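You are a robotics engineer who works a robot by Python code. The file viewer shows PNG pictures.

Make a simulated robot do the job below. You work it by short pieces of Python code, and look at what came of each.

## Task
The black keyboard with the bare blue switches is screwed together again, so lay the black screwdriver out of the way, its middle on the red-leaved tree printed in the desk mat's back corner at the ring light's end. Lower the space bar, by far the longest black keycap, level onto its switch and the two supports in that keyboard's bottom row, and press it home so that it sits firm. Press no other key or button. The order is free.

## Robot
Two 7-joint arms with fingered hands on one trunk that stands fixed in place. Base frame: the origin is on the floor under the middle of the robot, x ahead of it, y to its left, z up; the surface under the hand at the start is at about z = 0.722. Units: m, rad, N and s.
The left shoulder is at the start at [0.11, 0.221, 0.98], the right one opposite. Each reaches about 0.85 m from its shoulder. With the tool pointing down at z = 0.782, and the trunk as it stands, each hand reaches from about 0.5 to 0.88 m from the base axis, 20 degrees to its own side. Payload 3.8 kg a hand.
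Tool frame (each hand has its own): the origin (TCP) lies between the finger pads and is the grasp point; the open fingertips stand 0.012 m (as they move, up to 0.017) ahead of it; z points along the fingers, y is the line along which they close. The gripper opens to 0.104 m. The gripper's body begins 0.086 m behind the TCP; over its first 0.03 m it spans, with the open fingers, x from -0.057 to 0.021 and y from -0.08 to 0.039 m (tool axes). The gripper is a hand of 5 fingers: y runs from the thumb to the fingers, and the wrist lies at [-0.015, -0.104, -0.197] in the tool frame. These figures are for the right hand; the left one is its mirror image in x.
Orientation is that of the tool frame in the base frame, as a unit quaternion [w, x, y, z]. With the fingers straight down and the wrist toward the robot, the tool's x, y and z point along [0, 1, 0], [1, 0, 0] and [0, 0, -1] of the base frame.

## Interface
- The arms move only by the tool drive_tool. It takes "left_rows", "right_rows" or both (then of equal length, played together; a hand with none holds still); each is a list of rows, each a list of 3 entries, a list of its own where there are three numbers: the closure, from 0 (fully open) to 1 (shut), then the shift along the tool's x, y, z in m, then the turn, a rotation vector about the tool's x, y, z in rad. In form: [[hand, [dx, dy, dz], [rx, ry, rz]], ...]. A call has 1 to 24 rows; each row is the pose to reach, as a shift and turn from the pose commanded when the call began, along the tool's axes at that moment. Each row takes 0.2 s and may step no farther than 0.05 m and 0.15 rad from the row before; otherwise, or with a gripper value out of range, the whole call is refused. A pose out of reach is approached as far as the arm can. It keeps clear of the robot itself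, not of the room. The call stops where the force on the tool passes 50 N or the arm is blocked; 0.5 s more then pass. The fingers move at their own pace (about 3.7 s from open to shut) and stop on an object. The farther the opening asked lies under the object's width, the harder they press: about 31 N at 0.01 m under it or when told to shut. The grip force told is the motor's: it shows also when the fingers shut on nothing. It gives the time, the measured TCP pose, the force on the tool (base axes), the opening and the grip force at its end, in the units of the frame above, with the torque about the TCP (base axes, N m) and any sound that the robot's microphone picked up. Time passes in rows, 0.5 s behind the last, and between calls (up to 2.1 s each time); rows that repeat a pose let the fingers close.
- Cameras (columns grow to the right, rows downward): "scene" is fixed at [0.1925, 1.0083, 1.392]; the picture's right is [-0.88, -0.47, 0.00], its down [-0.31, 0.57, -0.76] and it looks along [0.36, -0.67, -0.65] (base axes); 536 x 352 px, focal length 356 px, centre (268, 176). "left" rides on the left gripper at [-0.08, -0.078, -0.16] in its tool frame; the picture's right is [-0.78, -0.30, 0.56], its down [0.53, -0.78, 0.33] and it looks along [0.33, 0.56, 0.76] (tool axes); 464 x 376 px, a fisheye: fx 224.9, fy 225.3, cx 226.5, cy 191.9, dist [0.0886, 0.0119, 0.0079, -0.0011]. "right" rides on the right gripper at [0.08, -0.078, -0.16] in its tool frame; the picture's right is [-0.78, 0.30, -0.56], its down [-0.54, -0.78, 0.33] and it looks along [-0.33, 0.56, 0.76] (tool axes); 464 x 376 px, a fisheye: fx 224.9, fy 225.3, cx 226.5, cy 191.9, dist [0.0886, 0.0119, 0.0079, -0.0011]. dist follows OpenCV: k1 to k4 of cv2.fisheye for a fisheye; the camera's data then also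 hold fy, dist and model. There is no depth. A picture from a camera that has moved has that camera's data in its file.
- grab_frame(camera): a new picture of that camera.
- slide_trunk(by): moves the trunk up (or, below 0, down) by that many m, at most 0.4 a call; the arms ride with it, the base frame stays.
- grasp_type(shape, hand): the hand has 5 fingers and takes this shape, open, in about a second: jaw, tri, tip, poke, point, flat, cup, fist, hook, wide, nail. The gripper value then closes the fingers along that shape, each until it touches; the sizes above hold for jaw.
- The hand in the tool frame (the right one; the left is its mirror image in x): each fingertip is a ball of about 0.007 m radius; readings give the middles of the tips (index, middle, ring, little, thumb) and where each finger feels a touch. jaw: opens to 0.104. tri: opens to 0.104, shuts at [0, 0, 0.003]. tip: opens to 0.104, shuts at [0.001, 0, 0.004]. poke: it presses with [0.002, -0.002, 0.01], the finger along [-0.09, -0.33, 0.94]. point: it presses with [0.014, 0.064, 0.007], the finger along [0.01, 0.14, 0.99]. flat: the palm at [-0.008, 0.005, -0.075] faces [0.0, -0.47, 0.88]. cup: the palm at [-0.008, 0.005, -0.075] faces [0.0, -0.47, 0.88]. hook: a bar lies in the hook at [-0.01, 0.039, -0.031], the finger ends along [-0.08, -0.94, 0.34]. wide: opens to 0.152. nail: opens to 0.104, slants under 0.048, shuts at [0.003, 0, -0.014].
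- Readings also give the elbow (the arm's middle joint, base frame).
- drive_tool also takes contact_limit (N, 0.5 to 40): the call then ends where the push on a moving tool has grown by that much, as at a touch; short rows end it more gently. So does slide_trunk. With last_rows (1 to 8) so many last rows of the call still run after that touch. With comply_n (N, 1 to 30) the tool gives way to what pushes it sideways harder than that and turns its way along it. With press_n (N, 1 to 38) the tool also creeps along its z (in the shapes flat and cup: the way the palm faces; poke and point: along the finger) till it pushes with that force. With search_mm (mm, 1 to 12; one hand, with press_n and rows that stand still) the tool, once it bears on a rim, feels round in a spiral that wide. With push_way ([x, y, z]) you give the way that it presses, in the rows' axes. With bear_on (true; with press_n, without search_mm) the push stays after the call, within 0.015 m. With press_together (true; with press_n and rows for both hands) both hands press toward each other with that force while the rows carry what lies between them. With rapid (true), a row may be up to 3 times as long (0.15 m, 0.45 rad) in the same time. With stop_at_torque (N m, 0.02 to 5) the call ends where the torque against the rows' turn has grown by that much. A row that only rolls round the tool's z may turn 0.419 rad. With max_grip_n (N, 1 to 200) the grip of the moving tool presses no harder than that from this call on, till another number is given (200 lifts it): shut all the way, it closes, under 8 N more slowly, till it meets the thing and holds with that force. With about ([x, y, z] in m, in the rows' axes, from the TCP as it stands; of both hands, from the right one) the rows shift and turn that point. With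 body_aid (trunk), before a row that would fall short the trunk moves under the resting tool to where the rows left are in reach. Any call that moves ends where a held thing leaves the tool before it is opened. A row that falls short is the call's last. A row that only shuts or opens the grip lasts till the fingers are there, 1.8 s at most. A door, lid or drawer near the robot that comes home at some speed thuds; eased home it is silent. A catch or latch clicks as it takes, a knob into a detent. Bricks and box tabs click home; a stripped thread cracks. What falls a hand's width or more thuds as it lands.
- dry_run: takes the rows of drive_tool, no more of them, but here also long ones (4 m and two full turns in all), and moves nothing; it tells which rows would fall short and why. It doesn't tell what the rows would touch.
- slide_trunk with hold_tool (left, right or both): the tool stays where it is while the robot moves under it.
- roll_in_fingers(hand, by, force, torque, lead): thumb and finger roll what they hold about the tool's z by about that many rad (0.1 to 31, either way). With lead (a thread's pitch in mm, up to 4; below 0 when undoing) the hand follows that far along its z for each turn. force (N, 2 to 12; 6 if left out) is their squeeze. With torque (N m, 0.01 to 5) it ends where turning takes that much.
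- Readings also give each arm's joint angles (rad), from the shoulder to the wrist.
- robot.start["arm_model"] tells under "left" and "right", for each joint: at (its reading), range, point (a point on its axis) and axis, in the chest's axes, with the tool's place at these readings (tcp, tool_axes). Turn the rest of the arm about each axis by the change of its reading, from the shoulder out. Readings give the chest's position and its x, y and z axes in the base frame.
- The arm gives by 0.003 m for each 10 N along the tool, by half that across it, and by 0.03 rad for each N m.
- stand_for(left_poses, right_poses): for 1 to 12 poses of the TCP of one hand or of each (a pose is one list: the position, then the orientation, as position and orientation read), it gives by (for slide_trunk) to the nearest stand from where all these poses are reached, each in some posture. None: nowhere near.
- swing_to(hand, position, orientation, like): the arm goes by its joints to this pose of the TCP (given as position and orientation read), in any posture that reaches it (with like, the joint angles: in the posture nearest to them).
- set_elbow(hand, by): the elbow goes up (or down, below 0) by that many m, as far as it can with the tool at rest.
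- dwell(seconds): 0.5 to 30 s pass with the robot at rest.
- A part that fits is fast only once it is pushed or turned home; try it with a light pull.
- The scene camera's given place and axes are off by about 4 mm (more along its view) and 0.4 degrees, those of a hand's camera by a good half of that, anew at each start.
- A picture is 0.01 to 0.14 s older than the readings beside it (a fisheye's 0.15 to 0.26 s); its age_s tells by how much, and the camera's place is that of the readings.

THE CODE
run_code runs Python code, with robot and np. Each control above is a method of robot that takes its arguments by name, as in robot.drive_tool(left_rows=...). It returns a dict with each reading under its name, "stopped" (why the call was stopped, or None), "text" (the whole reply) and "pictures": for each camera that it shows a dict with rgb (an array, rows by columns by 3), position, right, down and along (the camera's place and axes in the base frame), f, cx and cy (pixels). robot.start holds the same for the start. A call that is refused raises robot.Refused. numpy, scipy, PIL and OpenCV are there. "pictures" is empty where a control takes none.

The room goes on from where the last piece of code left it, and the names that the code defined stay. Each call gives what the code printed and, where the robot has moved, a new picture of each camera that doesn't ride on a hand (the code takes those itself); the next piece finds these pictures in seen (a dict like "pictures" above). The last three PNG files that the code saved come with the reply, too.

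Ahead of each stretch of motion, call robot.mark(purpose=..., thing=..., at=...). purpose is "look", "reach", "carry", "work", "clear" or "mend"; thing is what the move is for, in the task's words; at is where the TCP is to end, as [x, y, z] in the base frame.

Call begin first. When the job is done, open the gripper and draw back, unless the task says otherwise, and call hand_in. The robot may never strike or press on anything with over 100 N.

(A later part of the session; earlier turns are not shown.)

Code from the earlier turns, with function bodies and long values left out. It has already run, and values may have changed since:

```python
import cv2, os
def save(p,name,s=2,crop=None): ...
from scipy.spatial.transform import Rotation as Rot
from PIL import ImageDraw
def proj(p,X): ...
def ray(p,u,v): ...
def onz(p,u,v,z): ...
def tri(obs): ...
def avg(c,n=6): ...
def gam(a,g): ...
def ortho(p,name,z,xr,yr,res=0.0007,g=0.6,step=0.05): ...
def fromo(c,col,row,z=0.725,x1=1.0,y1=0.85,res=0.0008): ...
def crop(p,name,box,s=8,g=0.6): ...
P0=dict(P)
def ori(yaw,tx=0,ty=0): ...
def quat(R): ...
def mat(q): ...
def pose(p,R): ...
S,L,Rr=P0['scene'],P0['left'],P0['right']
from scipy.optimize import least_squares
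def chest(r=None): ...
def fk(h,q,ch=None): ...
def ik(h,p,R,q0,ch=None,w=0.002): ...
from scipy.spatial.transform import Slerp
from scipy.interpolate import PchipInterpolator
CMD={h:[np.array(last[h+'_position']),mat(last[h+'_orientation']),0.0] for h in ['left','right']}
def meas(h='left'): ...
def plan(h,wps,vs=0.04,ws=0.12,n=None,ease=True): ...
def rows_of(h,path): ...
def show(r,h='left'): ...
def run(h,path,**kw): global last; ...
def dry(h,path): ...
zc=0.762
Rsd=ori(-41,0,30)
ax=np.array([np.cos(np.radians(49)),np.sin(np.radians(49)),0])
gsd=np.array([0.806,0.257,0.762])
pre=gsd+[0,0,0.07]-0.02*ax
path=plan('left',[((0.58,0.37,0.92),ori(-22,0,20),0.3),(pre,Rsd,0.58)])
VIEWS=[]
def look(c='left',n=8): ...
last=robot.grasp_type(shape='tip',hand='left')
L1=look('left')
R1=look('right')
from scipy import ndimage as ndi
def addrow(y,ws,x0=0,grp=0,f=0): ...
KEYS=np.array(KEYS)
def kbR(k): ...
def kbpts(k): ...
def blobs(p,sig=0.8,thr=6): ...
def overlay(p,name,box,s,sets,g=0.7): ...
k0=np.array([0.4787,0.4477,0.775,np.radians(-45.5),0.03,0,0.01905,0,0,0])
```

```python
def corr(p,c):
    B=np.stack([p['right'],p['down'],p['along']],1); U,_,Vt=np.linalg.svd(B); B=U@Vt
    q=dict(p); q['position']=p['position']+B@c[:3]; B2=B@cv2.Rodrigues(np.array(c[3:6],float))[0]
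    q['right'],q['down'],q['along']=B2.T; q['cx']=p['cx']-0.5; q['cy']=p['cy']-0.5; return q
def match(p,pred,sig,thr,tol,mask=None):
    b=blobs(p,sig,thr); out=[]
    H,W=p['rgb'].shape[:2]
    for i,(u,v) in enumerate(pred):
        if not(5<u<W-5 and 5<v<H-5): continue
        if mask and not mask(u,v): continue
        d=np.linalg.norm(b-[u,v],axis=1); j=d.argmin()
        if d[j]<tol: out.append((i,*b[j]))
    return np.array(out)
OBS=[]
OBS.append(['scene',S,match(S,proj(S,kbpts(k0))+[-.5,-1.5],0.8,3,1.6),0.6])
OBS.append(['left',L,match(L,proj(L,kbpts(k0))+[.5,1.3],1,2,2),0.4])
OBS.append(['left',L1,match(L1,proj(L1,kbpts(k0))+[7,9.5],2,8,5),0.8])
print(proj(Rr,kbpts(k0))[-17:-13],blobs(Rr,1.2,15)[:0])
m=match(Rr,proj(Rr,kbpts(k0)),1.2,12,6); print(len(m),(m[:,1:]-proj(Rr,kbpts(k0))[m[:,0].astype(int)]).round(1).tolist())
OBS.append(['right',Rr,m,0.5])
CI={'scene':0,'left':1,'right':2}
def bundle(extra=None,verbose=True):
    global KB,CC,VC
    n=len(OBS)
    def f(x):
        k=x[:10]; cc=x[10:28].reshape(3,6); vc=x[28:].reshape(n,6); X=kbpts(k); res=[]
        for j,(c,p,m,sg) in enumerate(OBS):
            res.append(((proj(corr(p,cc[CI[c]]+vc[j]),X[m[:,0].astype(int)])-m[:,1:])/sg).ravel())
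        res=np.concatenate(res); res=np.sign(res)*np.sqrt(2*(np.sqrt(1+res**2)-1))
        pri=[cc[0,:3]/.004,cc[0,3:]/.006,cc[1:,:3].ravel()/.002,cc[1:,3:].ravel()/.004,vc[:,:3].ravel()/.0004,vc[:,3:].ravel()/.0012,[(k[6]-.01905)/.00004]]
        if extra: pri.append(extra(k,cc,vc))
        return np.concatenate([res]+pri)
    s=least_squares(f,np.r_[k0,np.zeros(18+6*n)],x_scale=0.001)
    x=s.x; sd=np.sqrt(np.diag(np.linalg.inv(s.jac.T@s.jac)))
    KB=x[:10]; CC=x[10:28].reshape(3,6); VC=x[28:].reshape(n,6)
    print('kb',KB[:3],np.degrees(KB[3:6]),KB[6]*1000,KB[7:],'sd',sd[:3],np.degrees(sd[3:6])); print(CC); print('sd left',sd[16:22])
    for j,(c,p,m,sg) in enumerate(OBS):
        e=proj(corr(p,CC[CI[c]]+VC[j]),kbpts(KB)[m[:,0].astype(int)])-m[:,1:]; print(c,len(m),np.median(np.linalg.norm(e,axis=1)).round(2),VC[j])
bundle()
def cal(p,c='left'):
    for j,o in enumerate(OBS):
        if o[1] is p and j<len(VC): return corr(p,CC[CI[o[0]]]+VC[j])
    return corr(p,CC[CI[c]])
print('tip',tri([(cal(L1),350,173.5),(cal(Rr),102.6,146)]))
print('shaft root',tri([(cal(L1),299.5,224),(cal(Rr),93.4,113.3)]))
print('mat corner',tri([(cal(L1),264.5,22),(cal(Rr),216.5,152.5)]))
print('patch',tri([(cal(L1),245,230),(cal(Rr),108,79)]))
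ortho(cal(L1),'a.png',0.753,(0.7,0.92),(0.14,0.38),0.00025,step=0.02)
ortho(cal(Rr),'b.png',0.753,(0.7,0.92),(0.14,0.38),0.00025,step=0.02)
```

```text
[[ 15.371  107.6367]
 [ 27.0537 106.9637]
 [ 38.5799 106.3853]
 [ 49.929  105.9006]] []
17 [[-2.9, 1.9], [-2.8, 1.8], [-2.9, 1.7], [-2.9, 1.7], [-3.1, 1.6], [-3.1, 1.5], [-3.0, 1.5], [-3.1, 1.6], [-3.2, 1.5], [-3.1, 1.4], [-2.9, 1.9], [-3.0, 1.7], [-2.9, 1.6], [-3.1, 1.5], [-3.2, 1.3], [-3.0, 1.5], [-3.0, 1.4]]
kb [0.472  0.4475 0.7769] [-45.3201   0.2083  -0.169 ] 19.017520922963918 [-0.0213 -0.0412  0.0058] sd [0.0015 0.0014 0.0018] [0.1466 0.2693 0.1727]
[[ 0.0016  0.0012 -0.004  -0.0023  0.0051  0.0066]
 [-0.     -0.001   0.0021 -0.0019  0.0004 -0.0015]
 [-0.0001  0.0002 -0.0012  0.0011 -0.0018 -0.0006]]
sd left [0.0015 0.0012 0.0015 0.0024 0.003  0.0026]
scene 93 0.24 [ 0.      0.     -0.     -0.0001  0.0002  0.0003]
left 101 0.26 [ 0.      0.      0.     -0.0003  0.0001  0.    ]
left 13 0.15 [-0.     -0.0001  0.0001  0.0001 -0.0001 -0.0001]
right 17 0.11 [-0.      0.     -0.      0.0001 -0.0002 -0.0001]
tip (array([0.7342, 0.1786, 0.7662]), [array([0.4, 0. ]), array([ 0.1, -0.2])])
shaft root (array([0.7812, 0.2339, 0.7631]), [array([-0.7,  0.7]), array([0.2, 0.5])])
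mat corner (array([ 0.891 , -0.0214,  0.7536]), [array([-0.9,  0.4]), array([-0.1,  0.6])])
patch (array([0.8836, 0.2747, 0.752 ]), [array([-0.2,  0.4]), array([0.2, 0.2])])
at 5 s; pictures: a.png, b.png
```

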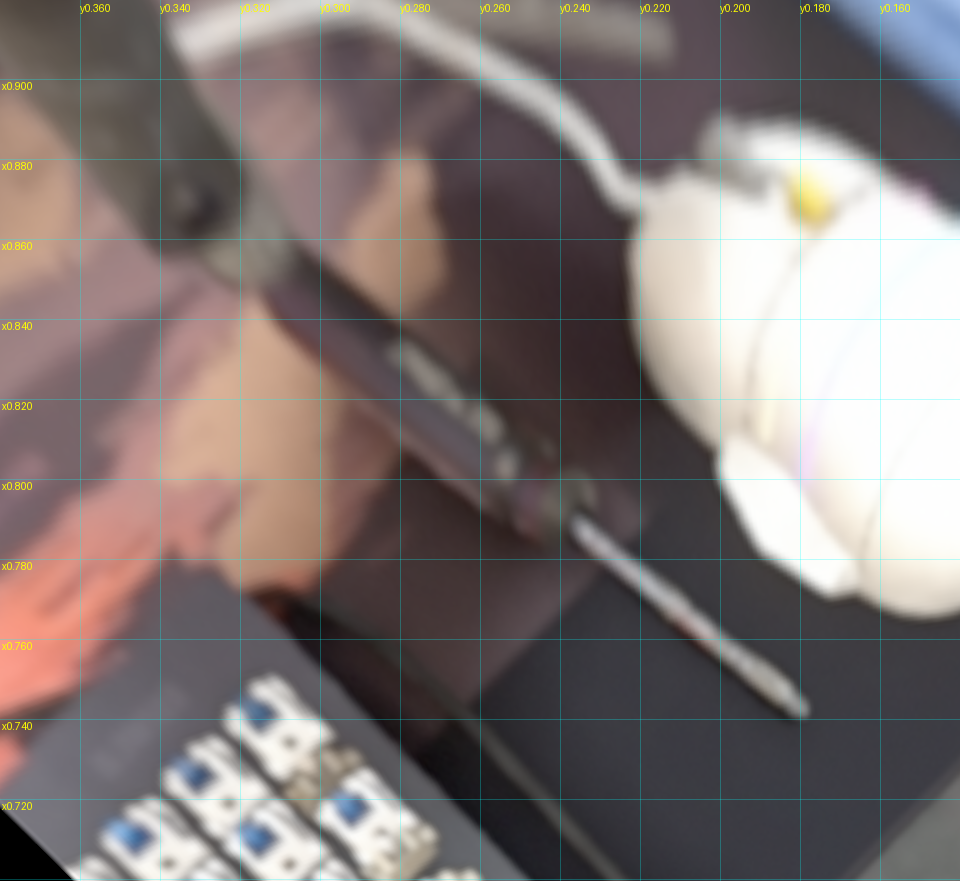

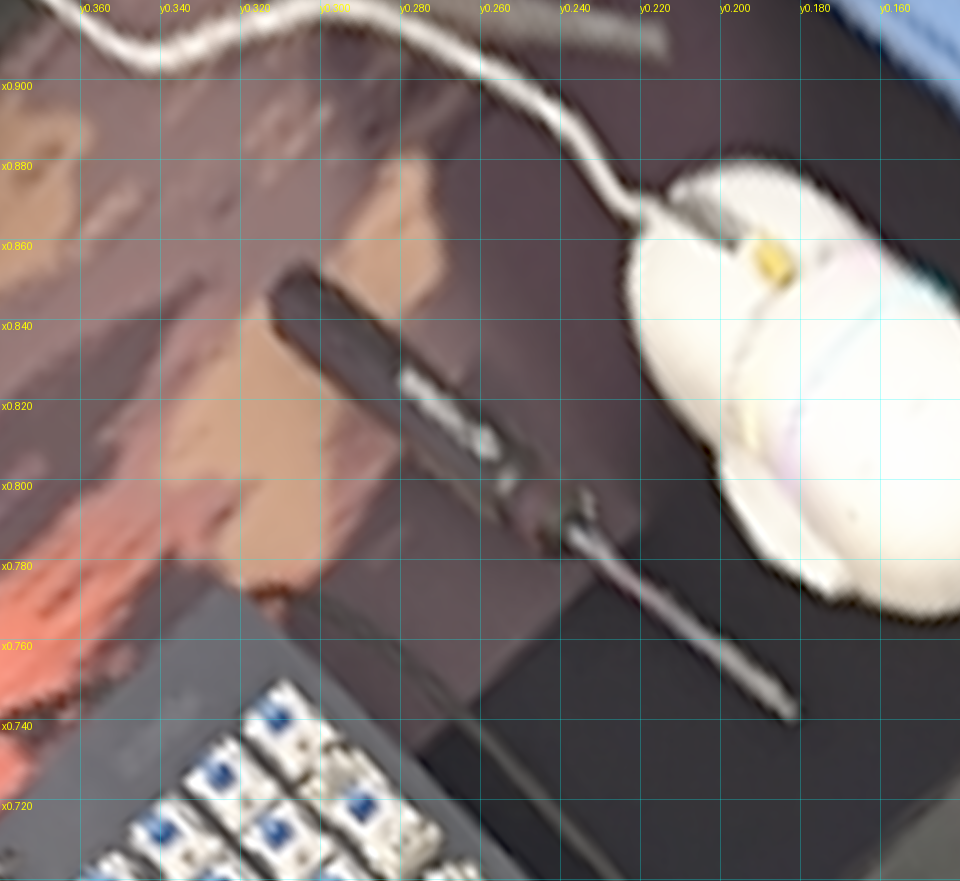

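```python
Rsd=ori(-40,0,30); ax=np.array([np.cos(np.radians(50)),np.sin(np.radians(50)),0])
tipc=np.array([0.7812,0.2339,0.7618])+0.034*ax
gsd=tipc-0.0037*Rsd[:,2]
robot.mark(purpose='reach',thing='black screwdriver',at=gsd.tolist())
path=plan('left',[(gsd+[0,0,0.025]-0.003*ax,Rsd,0.65),(gsd,Rsd,0.68)],vs=0.014)
r=run('left',path)
L2=look('left'); R2=look('right')
crop(L2,'a.png',(140,130,464,376),4,0.6); crop(R2,'b.png',(0,30,200,188),5,0.7)
```

```text
time: 7.6
left_position: [0.803, 0.2579, 0.7656]
left_orientation: [-0.107, 0.877, 0.407, 0.234]
left_contact_force: [0.1, -0.1, 0.7]
left_torque: [0.01, 0.0, -0.02]
left_gripper_width: 0.0322
left_grip_force: 0.1
left_shape: tip
left_fingertips: [[0.0007, 0.0242, 0.0043], [0.0089, -0.0036, -0.0466], [0.0251, -0.0072, -0.0565], [0.036, -0.0079, -0.0625], [-0.0004, -0.0249, 0.0029]]
left_joint angles: [-1.011, 2.536, 1.091, 1.105, 1.489, -0.578, -0.209]
left_elbow: [0.3623, 0.3638, 1.0164]
left joints allow a turn about the tool's z of: [0.175, 0.0]
chest position: [0.0742, 0.0001, 0.9917]
at 8 s; pictures: scene, a.png, b.png
```

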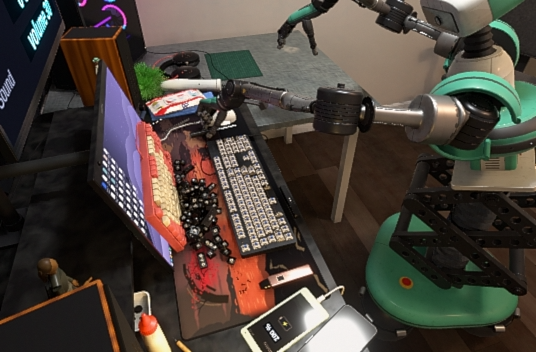

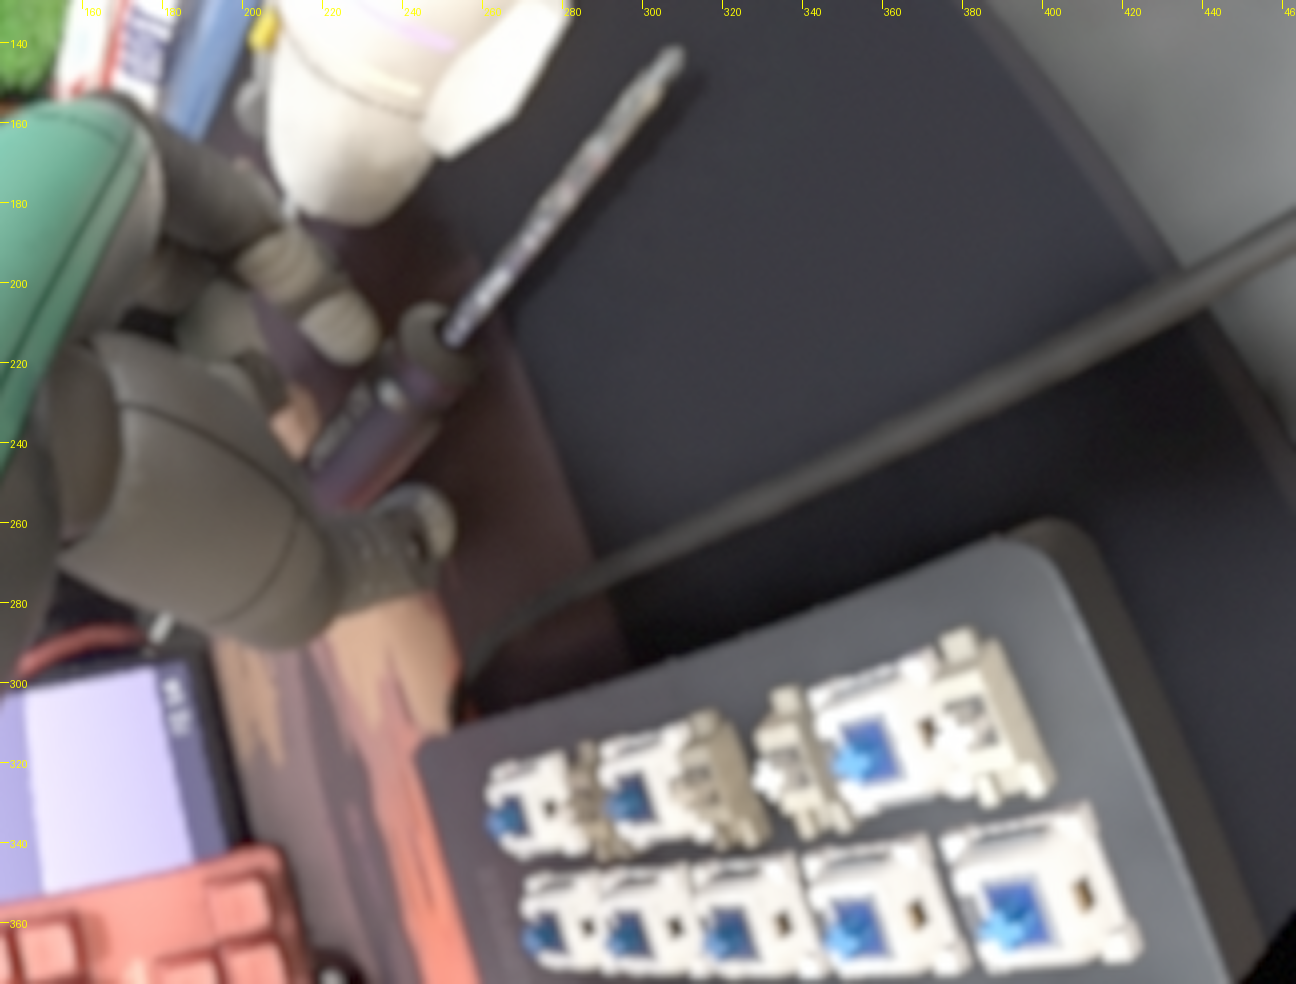

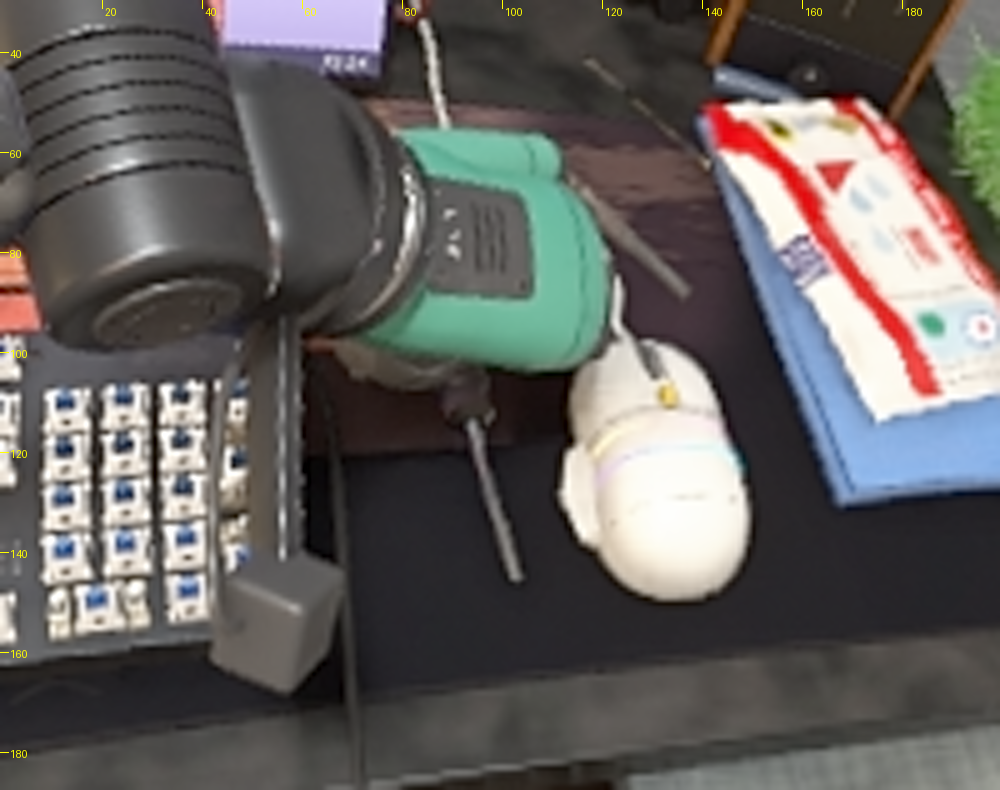

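```python
print('root',tri([(cal(L1),299.5,224),(cal(Rr),93.4,113.3),(cal(L2),252,215)]))
print('tip',tri([(cal(L1),350,173.5),(cal(Rr),102.6,146),(cal(L2),308.5,142)]))
g=gsd-[0,0,0.001]
r=run('left',[(g,Rsd,0.75),(g,Rsd,1.0)],max_grip_n=18)
L3=look('left',4); crop(L3,'a.png',(170,130,330,300),6,0.6)
ortho(cal(S),'b.png',0.753,(0.36,0.66),(0.56,0.86),0.0003,step=0.02,g=0.8)
```

```text
root (array([0.7825, 0.2345, 0.7614]), [array([-0.5,  0.8]), array([0.3, 0.4]), array([-0.1, -0.1])])
tip (array([0.735 , 0.1788, 0.7646]), [array([0.4, 0.3]), array([ 0.1, -0.1]), array([-0.2, -0.2])])
time: 9.3
left_position: [0.8017, 0.2579, 0.7651]
left_orientation: [-0.106, 0.876, 0.407, 0.235]
left_contact_force: [0.4, 0.2, 2.1]
left_torque: [-0.03, 0.0, 0.03]
left_gripper_width: 0.0153
left_grip_force: 10.7
left_shape: tip
left_fingertips: [[-0.0025, 0.0119, 0.0034], [0.0096, -0.0039, -0.0504], [0.0251, -0.0069, -0.059], [0.0357, -0.0074, -0.0655], [0.0005, -0.0168, 0.0022]]
left_touch: [[-0.0019, 0.0094, 0.0064], -, -, -, [-0.0002, -0.0114, 0.0031]]
left_joint angles: [-1.011, 2.536, 1.089, 1.105, 1.485, -0.576, -0.206]
left_elbow: [0.3623, 0.3638, 1.0164]
left joints allow a turn about the tool's z of: [0.175, 0.0]
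chest position: [0.0739, -0.0, 0.9918]
at 9 s; pictures: scene, a.png, b.png
```

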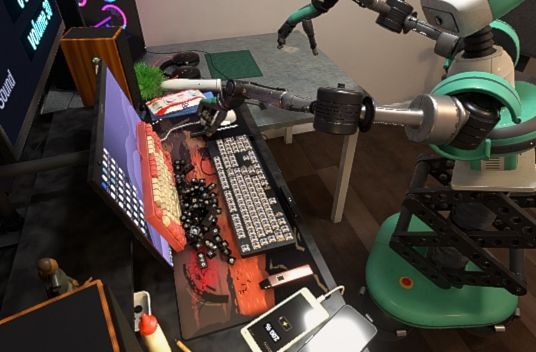

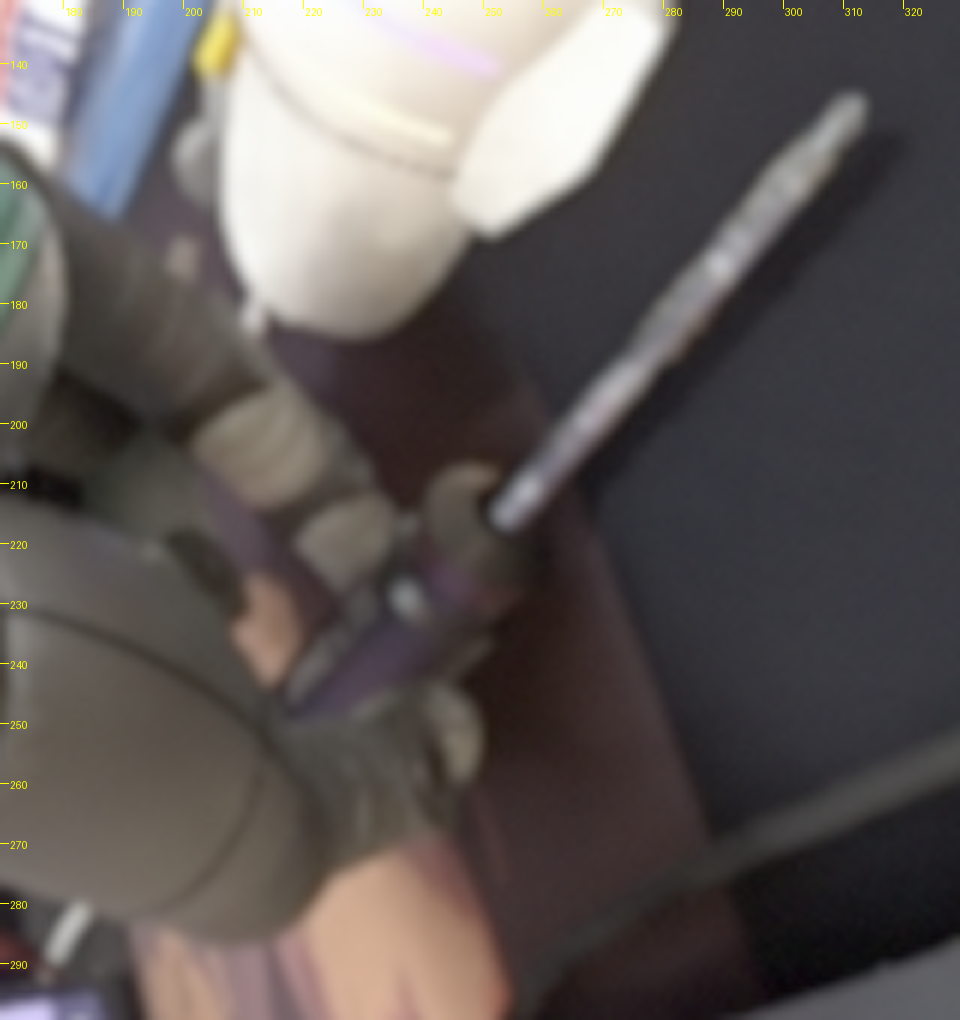

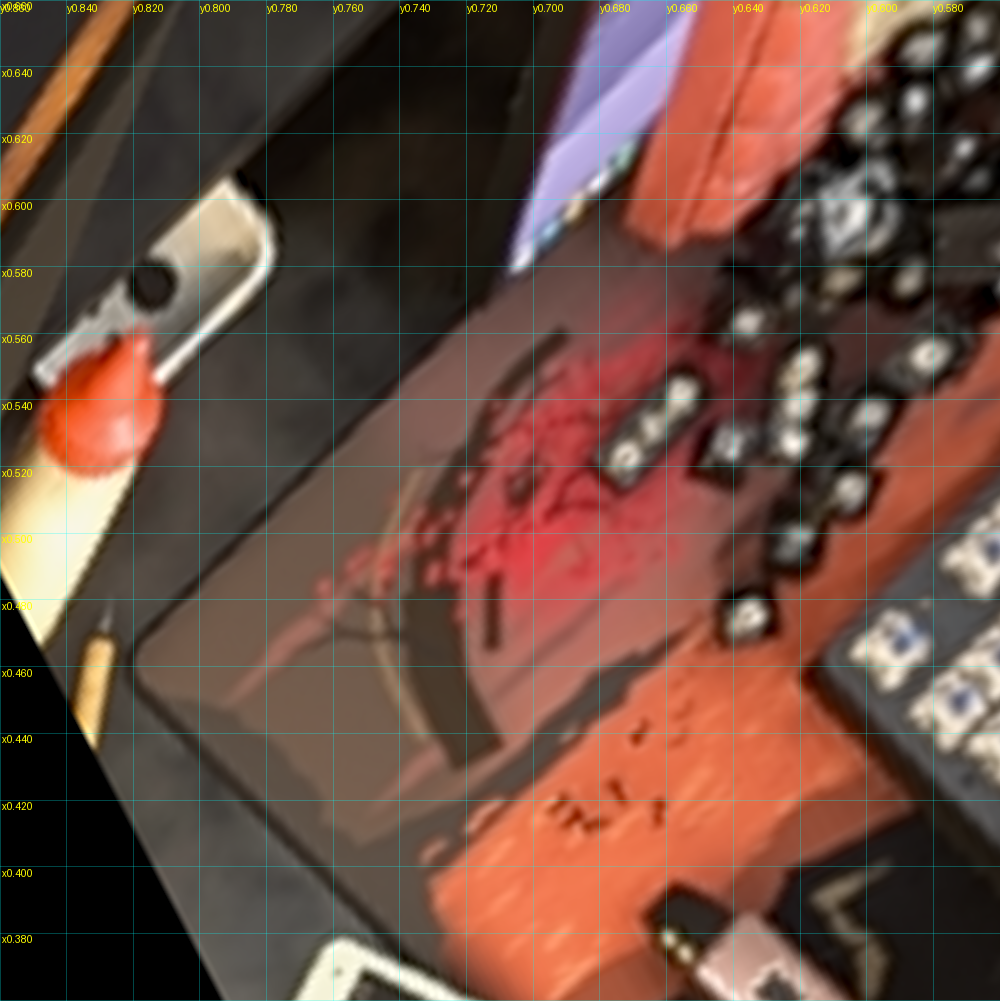

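```python
mid=np.array([0.496,0.704,0]); off=np.array([0.8017,0.2579,0.7651])-np.array([0.7865,0.2425,0])
gtree=mid+off
print(gtree)
robot.mark(purpose='carry',thing='black screwdriver',at=gtree.tolist())
g=CMD['left'][0]
path=plan('left',[(g+[0,0,0.03]-0.003*ax,Rsd,1),(g+[-0.035,0.0,0.085],Rsd,1)],vs=0.025)
dry('left',path)
r=run('left',path)
L4=look('left'); crop(L4,'a.png',(140,100,464,376),4,0.6)
pretree=gtree+[0,0,0.055]-0.025*ax
path=plan('left',[((0.62,0.42,0.89),ori(-35,0,30),1),((0.50,0.62,0.87),Rsd,1),(pretree,Rsd,1)],vs=0.04)
print(len(path)); dry('left',path+[(gtree,Rsd,1)])
```

```text
[0.5112 0.7194 0.7651]
every row is in reach
left fingertips at the last pose, as now bent (base frame): [[0.777, 0.25, 0.845], [0.753, 0.246, 0.899], [0.757, 0.256, 0.914], [0.76, 0.261, 0.925], [0.755, 0.269, 0.848]]
time: 11.0
left_position: [0.7666, 0.2579, 0.8497]
left_orientation: [-0.107, 0.877, 0.407, 0.234]
left_contact_force: [0.5, 0.8, -0.4]
left_torque: [0.0, 0.03, 0.01]
left_gripper_width: 0.0144
left_grip_force: 8.2
left_shape: tip
left_fingertips: [[-0.0017, 0.0129, 0.0041], [0.0077, -0.003, -0.0588], [0.0249, -0.0034, -0.0657], [0.0369, -0.0049, -0.0714], [-0.0015, -0.0169, 0.0011]]
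left_touch: [[-0.0016, 0.0079, 0.0033], -, -, -, [-0.0001, -0.0104, 0.003]]
left_joint angles: [-0.805, 2.416, 1.087, 1.326, 1.491, -0.728, -0.162]
left_elbow: [0.3339, 0.3951, 1.058]
left joints allow a turn about the tool's z of: [0.524, -1.222]
chest position: [0.0744, -0.0, 0.9917]
19
every row is in reach
left fingertips at the last pose, as now bent (base frame): [[0.523, 0.711, 0.762], [0.496, 0.704, 0.82], [0.502, 0.713, 0.836], [0.506, 0.719, 0.846], [0.499, 0.73, 0.764]]
at 11 s; pictures: scene, a.png
```

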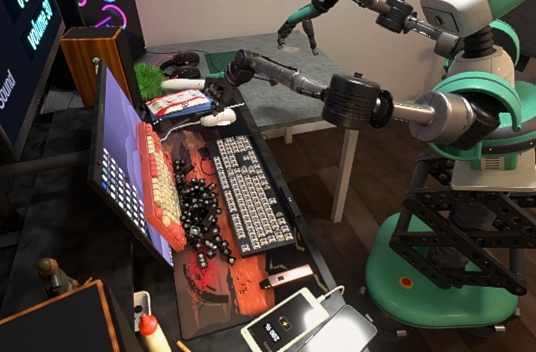

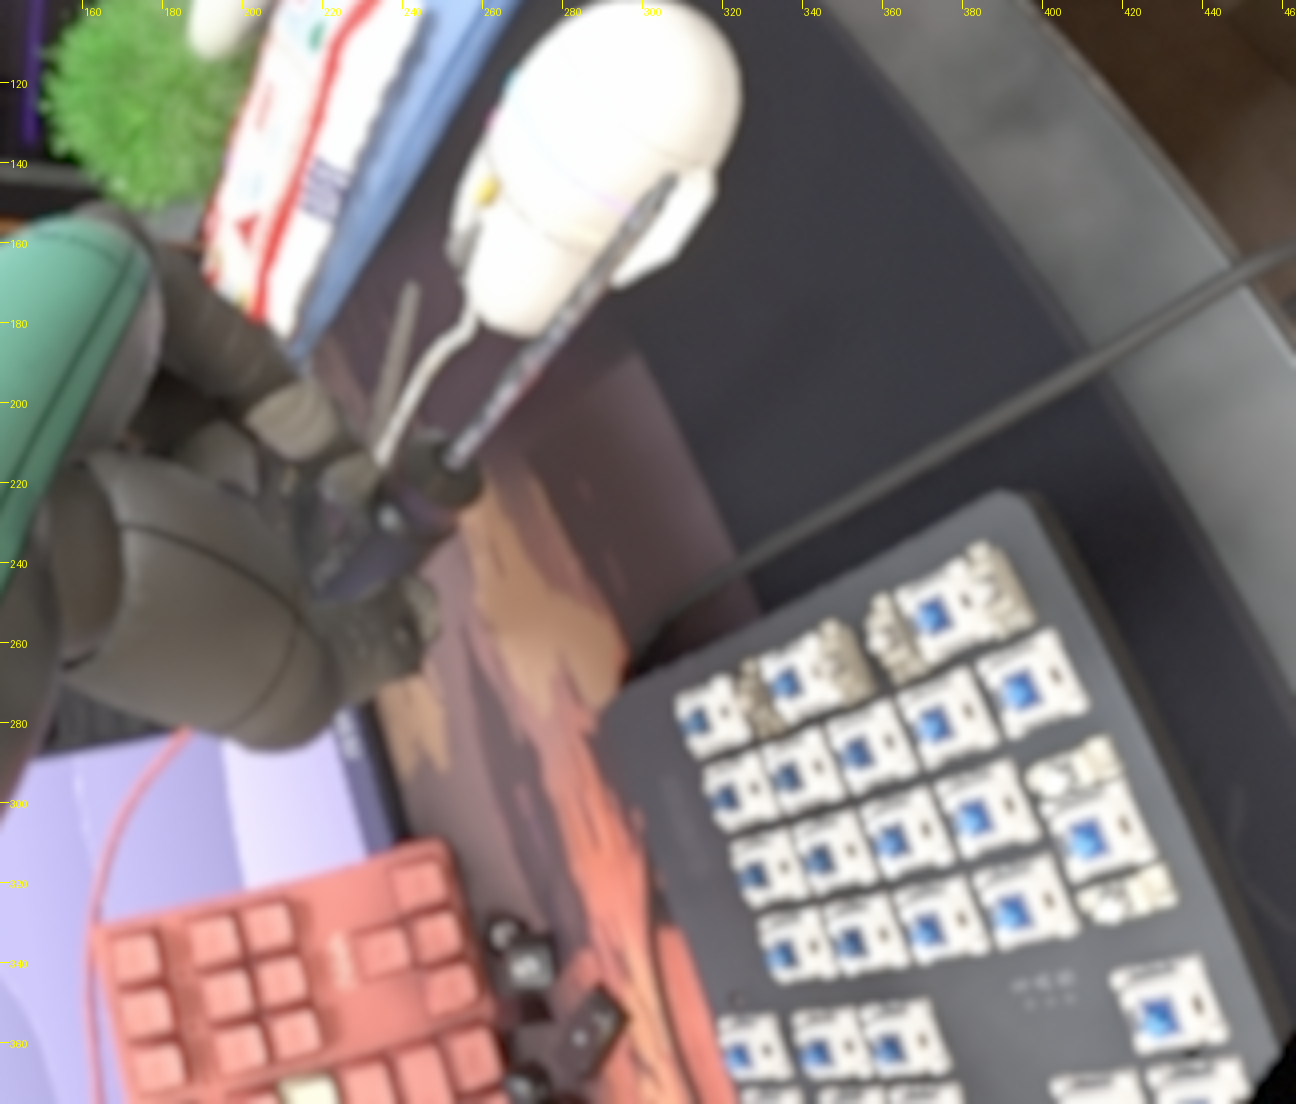

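```python
r=run('left',path)
L5=look('left'); S5=look('scene'); crop(L5,'a.png',(0,0,464,376),3,0.6); crop(S5,'b.png',(80,130,380,352),4,0.7)
```

```text
time: 15.3
left_position: [0.4957, 0.7001, 0.8219]
left_orientation: [-0.11, 0.876, 0.406, 0.235]
left_contact_force: [-0.5, -0.1, -1.5]
left_torque: [0.03, -0.02, -0.02]
left_gripper_width: 0.0147
left_grip_force: 7.8
left_shape: tip
left_fingertips: [[-0.0009, 0.0126, 0.004], [0.0084, -0.0017, -0.0593], [0.0249, -0.0034, -0.0657], [0.0369, -0.0049, -0.0714], [-0.0025, -0.0174, 0.0029]]
left_touch: [[-0.0016, 0.0078, 0.0034], -, -, -, [-0.0022, -0.0114, 0.0033]]
left_joint angles: [-0.424, 1.367, 1.058, 1.227, 1.847, -1.122, -1.482]
left_elbow: [0.0962, 0.5128, 0.9439]
left joints allow a turn about the tool's z of: [1.745, -2.618]
chest position: [0.0744, 0.0002, 0.9919]
at 15 s; pictures: scene, a.png, b.png
```

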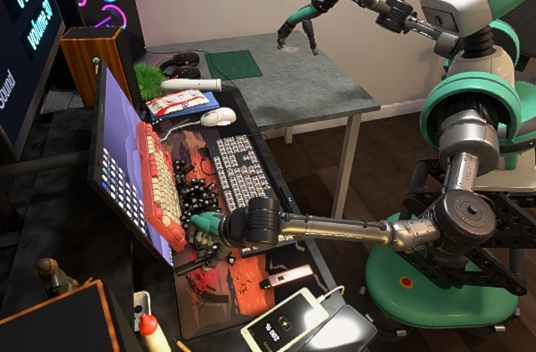

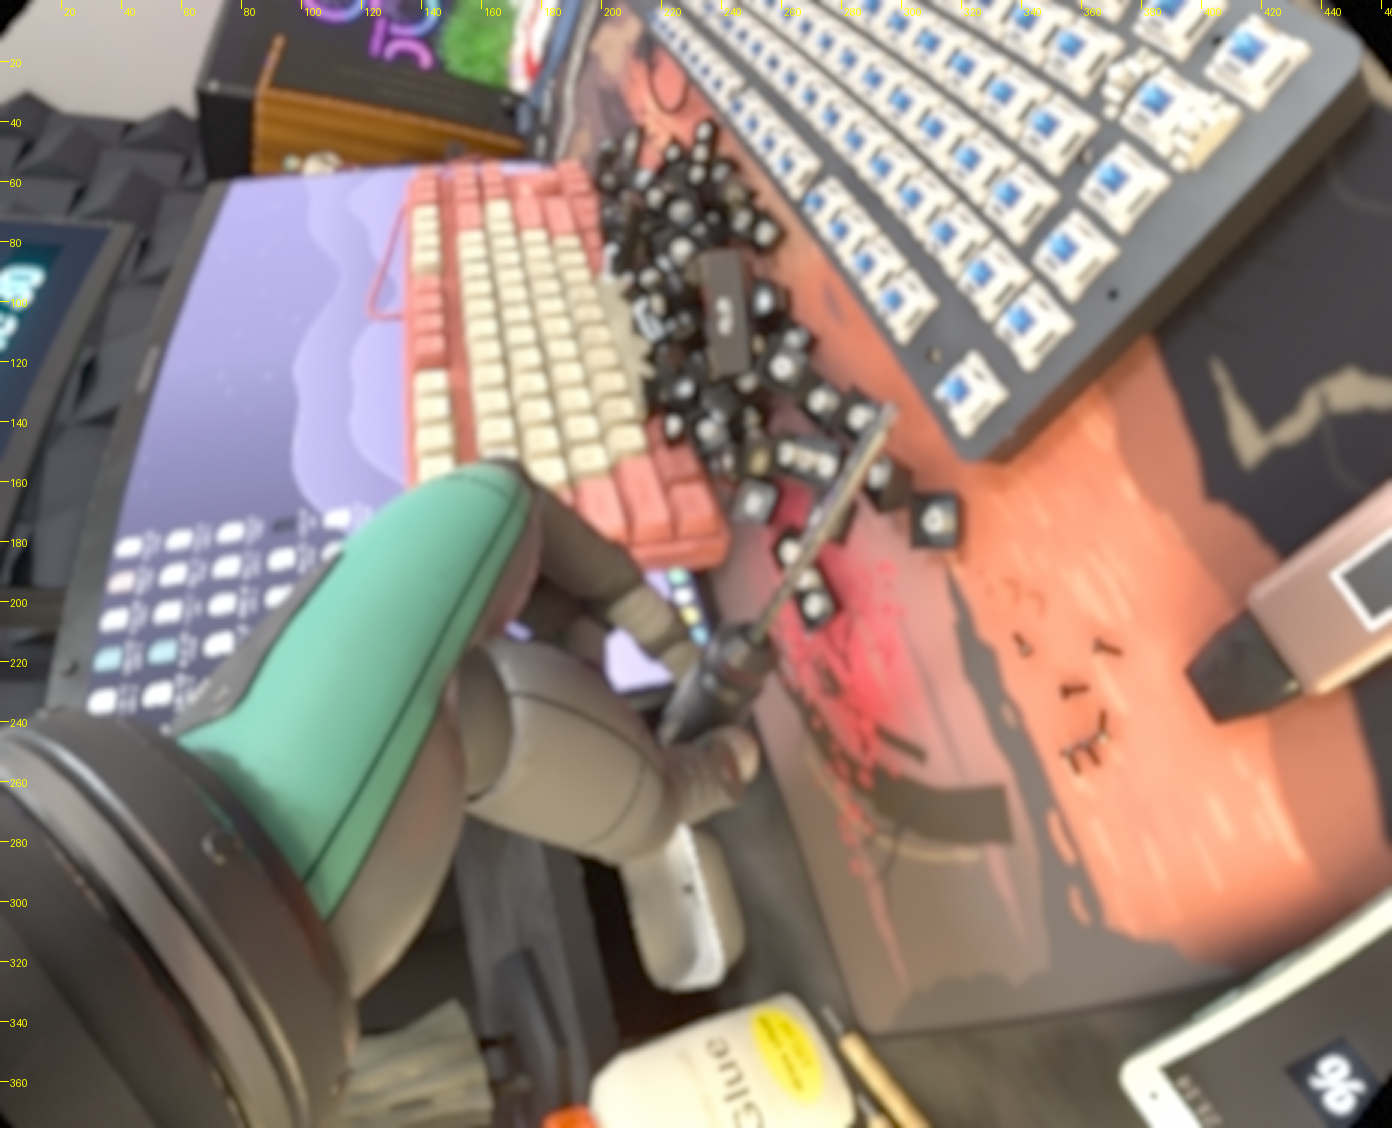

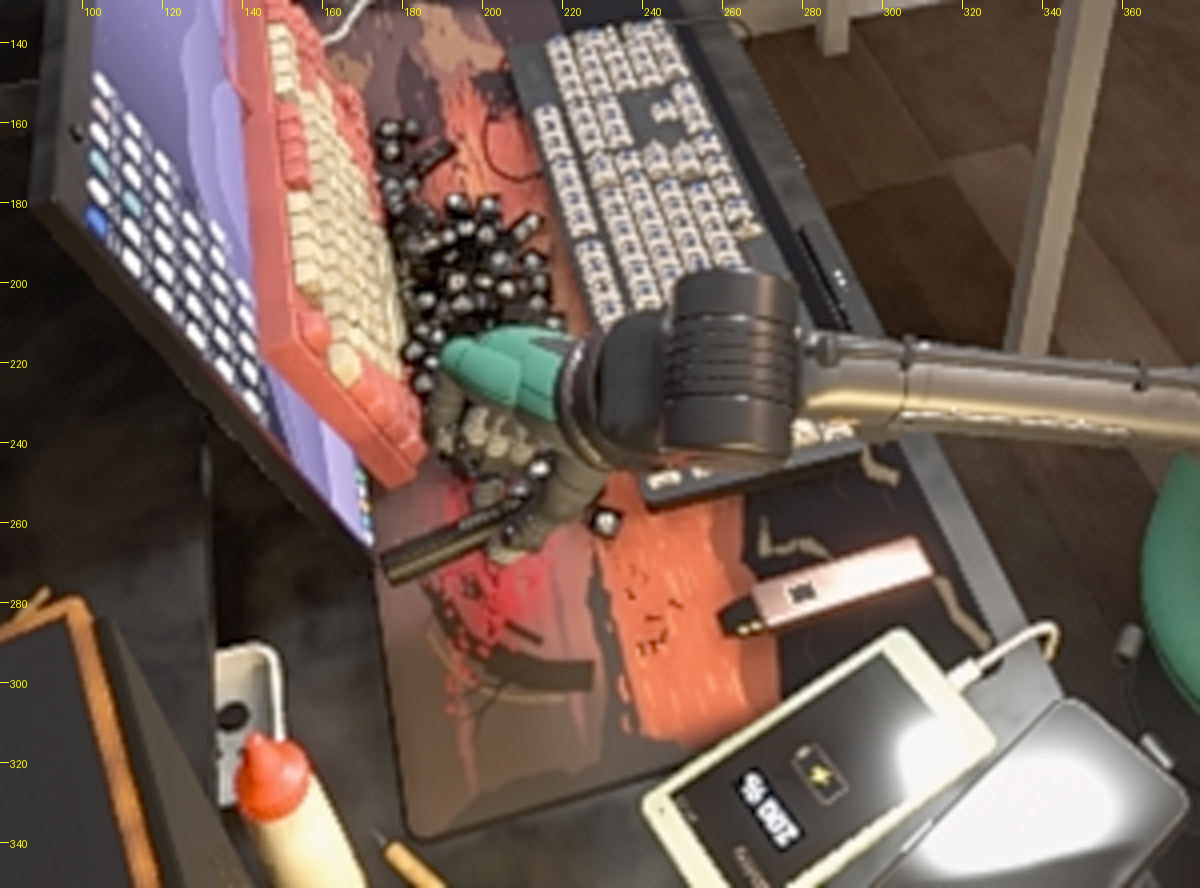

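```python
def addobs(p,c='left',sig=2,thr=8,tol=3.5,sg=0.8,mask=None):
    m=match(p,proj(cal(p,c),kbpts(KB)),sig,thr,tol,mask); OBS.append([c,p,m,sg]); return m
addobs(L2,sig=2.5,tol=5,sg=1.2); addobs(L4); addobs(L5,sig=1.6,mask=lambda u,v:u>255)
bundle()
p,R=meas(); gc=p+R@np.array([-0.0018,-0.002,0.0033])
def f(x):
    d=np.array([np.cos(x[3])*np.cos(x[4]),np.sin(x[3])*np.cos(x[4]),np.sin(x[4])]); c=x[:3]
    return np.r_[proj(cal(L5),c-0.033*d)-[251.5,213],proj(cal(L5),c-0.106*d)-[296,135],proj(cal(S5,'scene'),c+0.057*d)-[176,272],(c-gc)/0.002]
s=least_squares(f,np.r_[gc,0.87,0]); print(s.x[:3]-gc,np.degrees(s.x[3:]),s.fun.round(1))
print('mon BL',tri([(cal(L5),236,233),(cal(S5,'scene'),171,268)]))
ortho(cal(L5),'b.png',0.753,(0.36,0.66),(0.56,0.86),0.0003,step=0.02,g=0.8)
```

```text
kb [0.4718 0.4479 0.777 ] [-45.3241   0.2488  -0.1245] 19.02559539180436 [-0.0345 -0.038   0.0195] sd [0.0012 0.001  0.0015] [0.0705 0.2185 0.1083]
[[ 0.0014  0.0008 -0.0046 -0.0031  0.0052  0.0067]
 [ 0.0001 -0.0011  0.0023 -0.0029 -0.0003 -0.0008]
 [-0.0002  0.0002 -0.0013  0.0011 -0.0021 -0.0005]]
sd left [0.0012 0.001  0.0015 0.0016 0.0025 0.0014]
scene 93 0.22 [ 0.      0.     -0.     -0.0001  0.0002  0.0003]
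left 101 0.27 [-0.0001  0.0001 -0.0002 -0.0001 -0.0002  0.    ]
left 13 0.13 [ 0.      0.0001 -0.     -0.0001  0.0001 -0.    ]
right 17 0.11 [-0.      0.     -0.0001  0.0001 -0.0002 -0.    ]
left 8 0.63 [-0.     -0.0001  0.0001  0.0001 -0.0001 -0.0001]
left 21 0.18 [ 0.      0.0001  0.     -0.0001  0.      0.    ]
left 36 0.19 [ 0.0001 -0.0002  0.0002 -0.0001  0.0002  0.    ]
[-0.0007 -0.0027 -0.0021] [49.5013 -9.4959] [-1.   0.3  0.3 -0.1 -0.2  0.7 -0.3 -1.4 -1.1]
mon BL (array([0.5621, 0.7243, 0.7745]), [array([-1.5, -1.3]), array([0.3, 1.2])])
at 15 s; pictures: b.png
```

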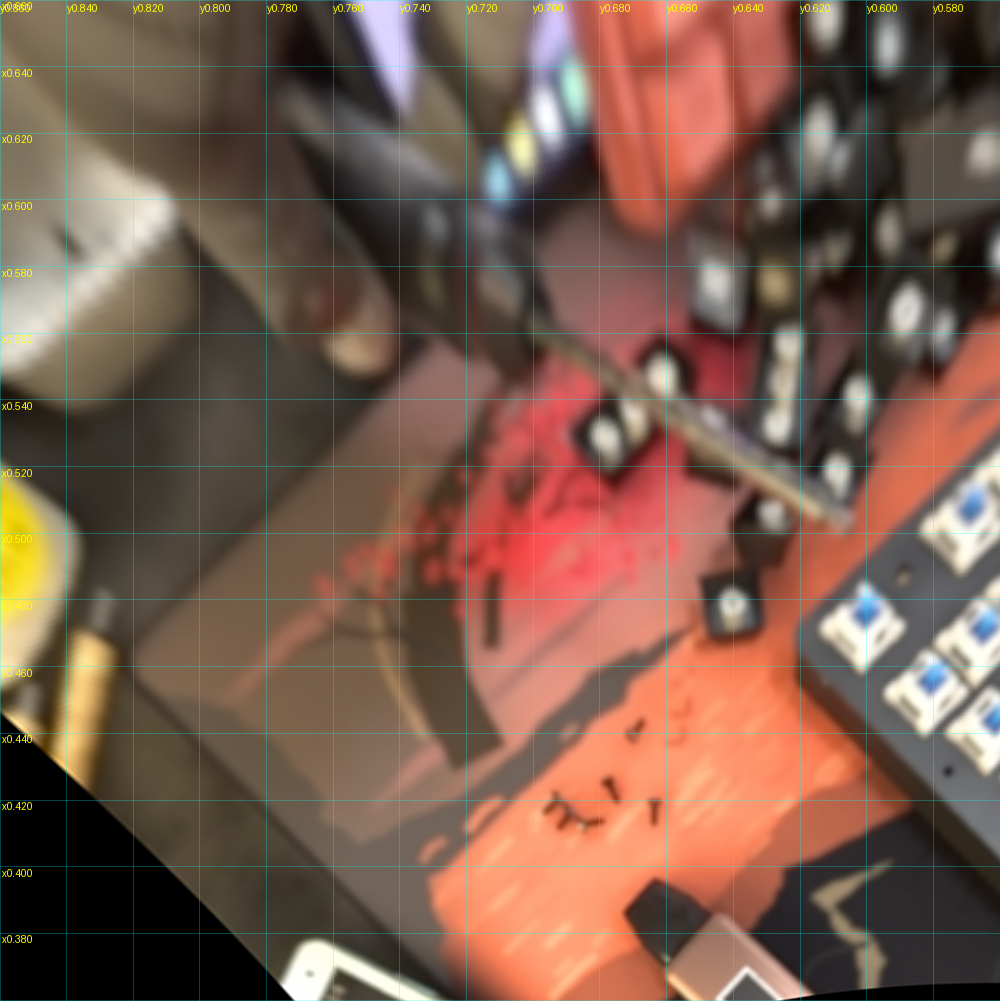

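```python
gtree=np.array([0.4935,0.7015,0])+off-[0,0,0.0005]
robot.mark(purpose='carry',thing='black screwdriver',at=gtree.tolist())
path=plan('left',[(gtree+[0,0,0.02],Rsd,1),(gtree,Rsd,1)],vs=0.011)
r=run('left',path)
L6=look('left'); S6=look('scene'); crop(L6,'a.png',(120,0,464,376),3,0.6); crop(S6,'b.png',(130,200,300,352),6,0.7)
```

```text
time: 17.3
left_position: [0.5093, 0.7168, 0.766]
left_orientation: [-0.111, 0.875, 0.407, 0.235]
left_contact_force: [0.2, 0.5, 0.3]
left_torque: [0.02, -0.03, -0.03]
left_gripper_width: 0.0147
left_grip_force: 8.5
left_shape: tip
left_fingertips: [[-0.0016, 0.0132, 0.0044], [0.0084, -0.0017, -0.0593], [0.0249, -0.0034, -0.0657], [0.0369, -0.0049, -0.0714], [-0.0012, -0.0181, 0.0036]]
left_touch: [[-0.0011, 0.0083, 0.0041], -, -, -, [0.0001, -0.0102, 0.0024]]
left_joint angles: [-0.438, 1.456, 0.817, 1.072, 2.093, -0.958, -1.662]
left_elbow: [0.1171, 0.5152, 0.9564]
left joints allow a turn about the tool's z of: [0.873, -0.698]
chest position: [0.0741, 0.0002, 0.992]
at 17 s; pictures: scene, a.png, b.png
```

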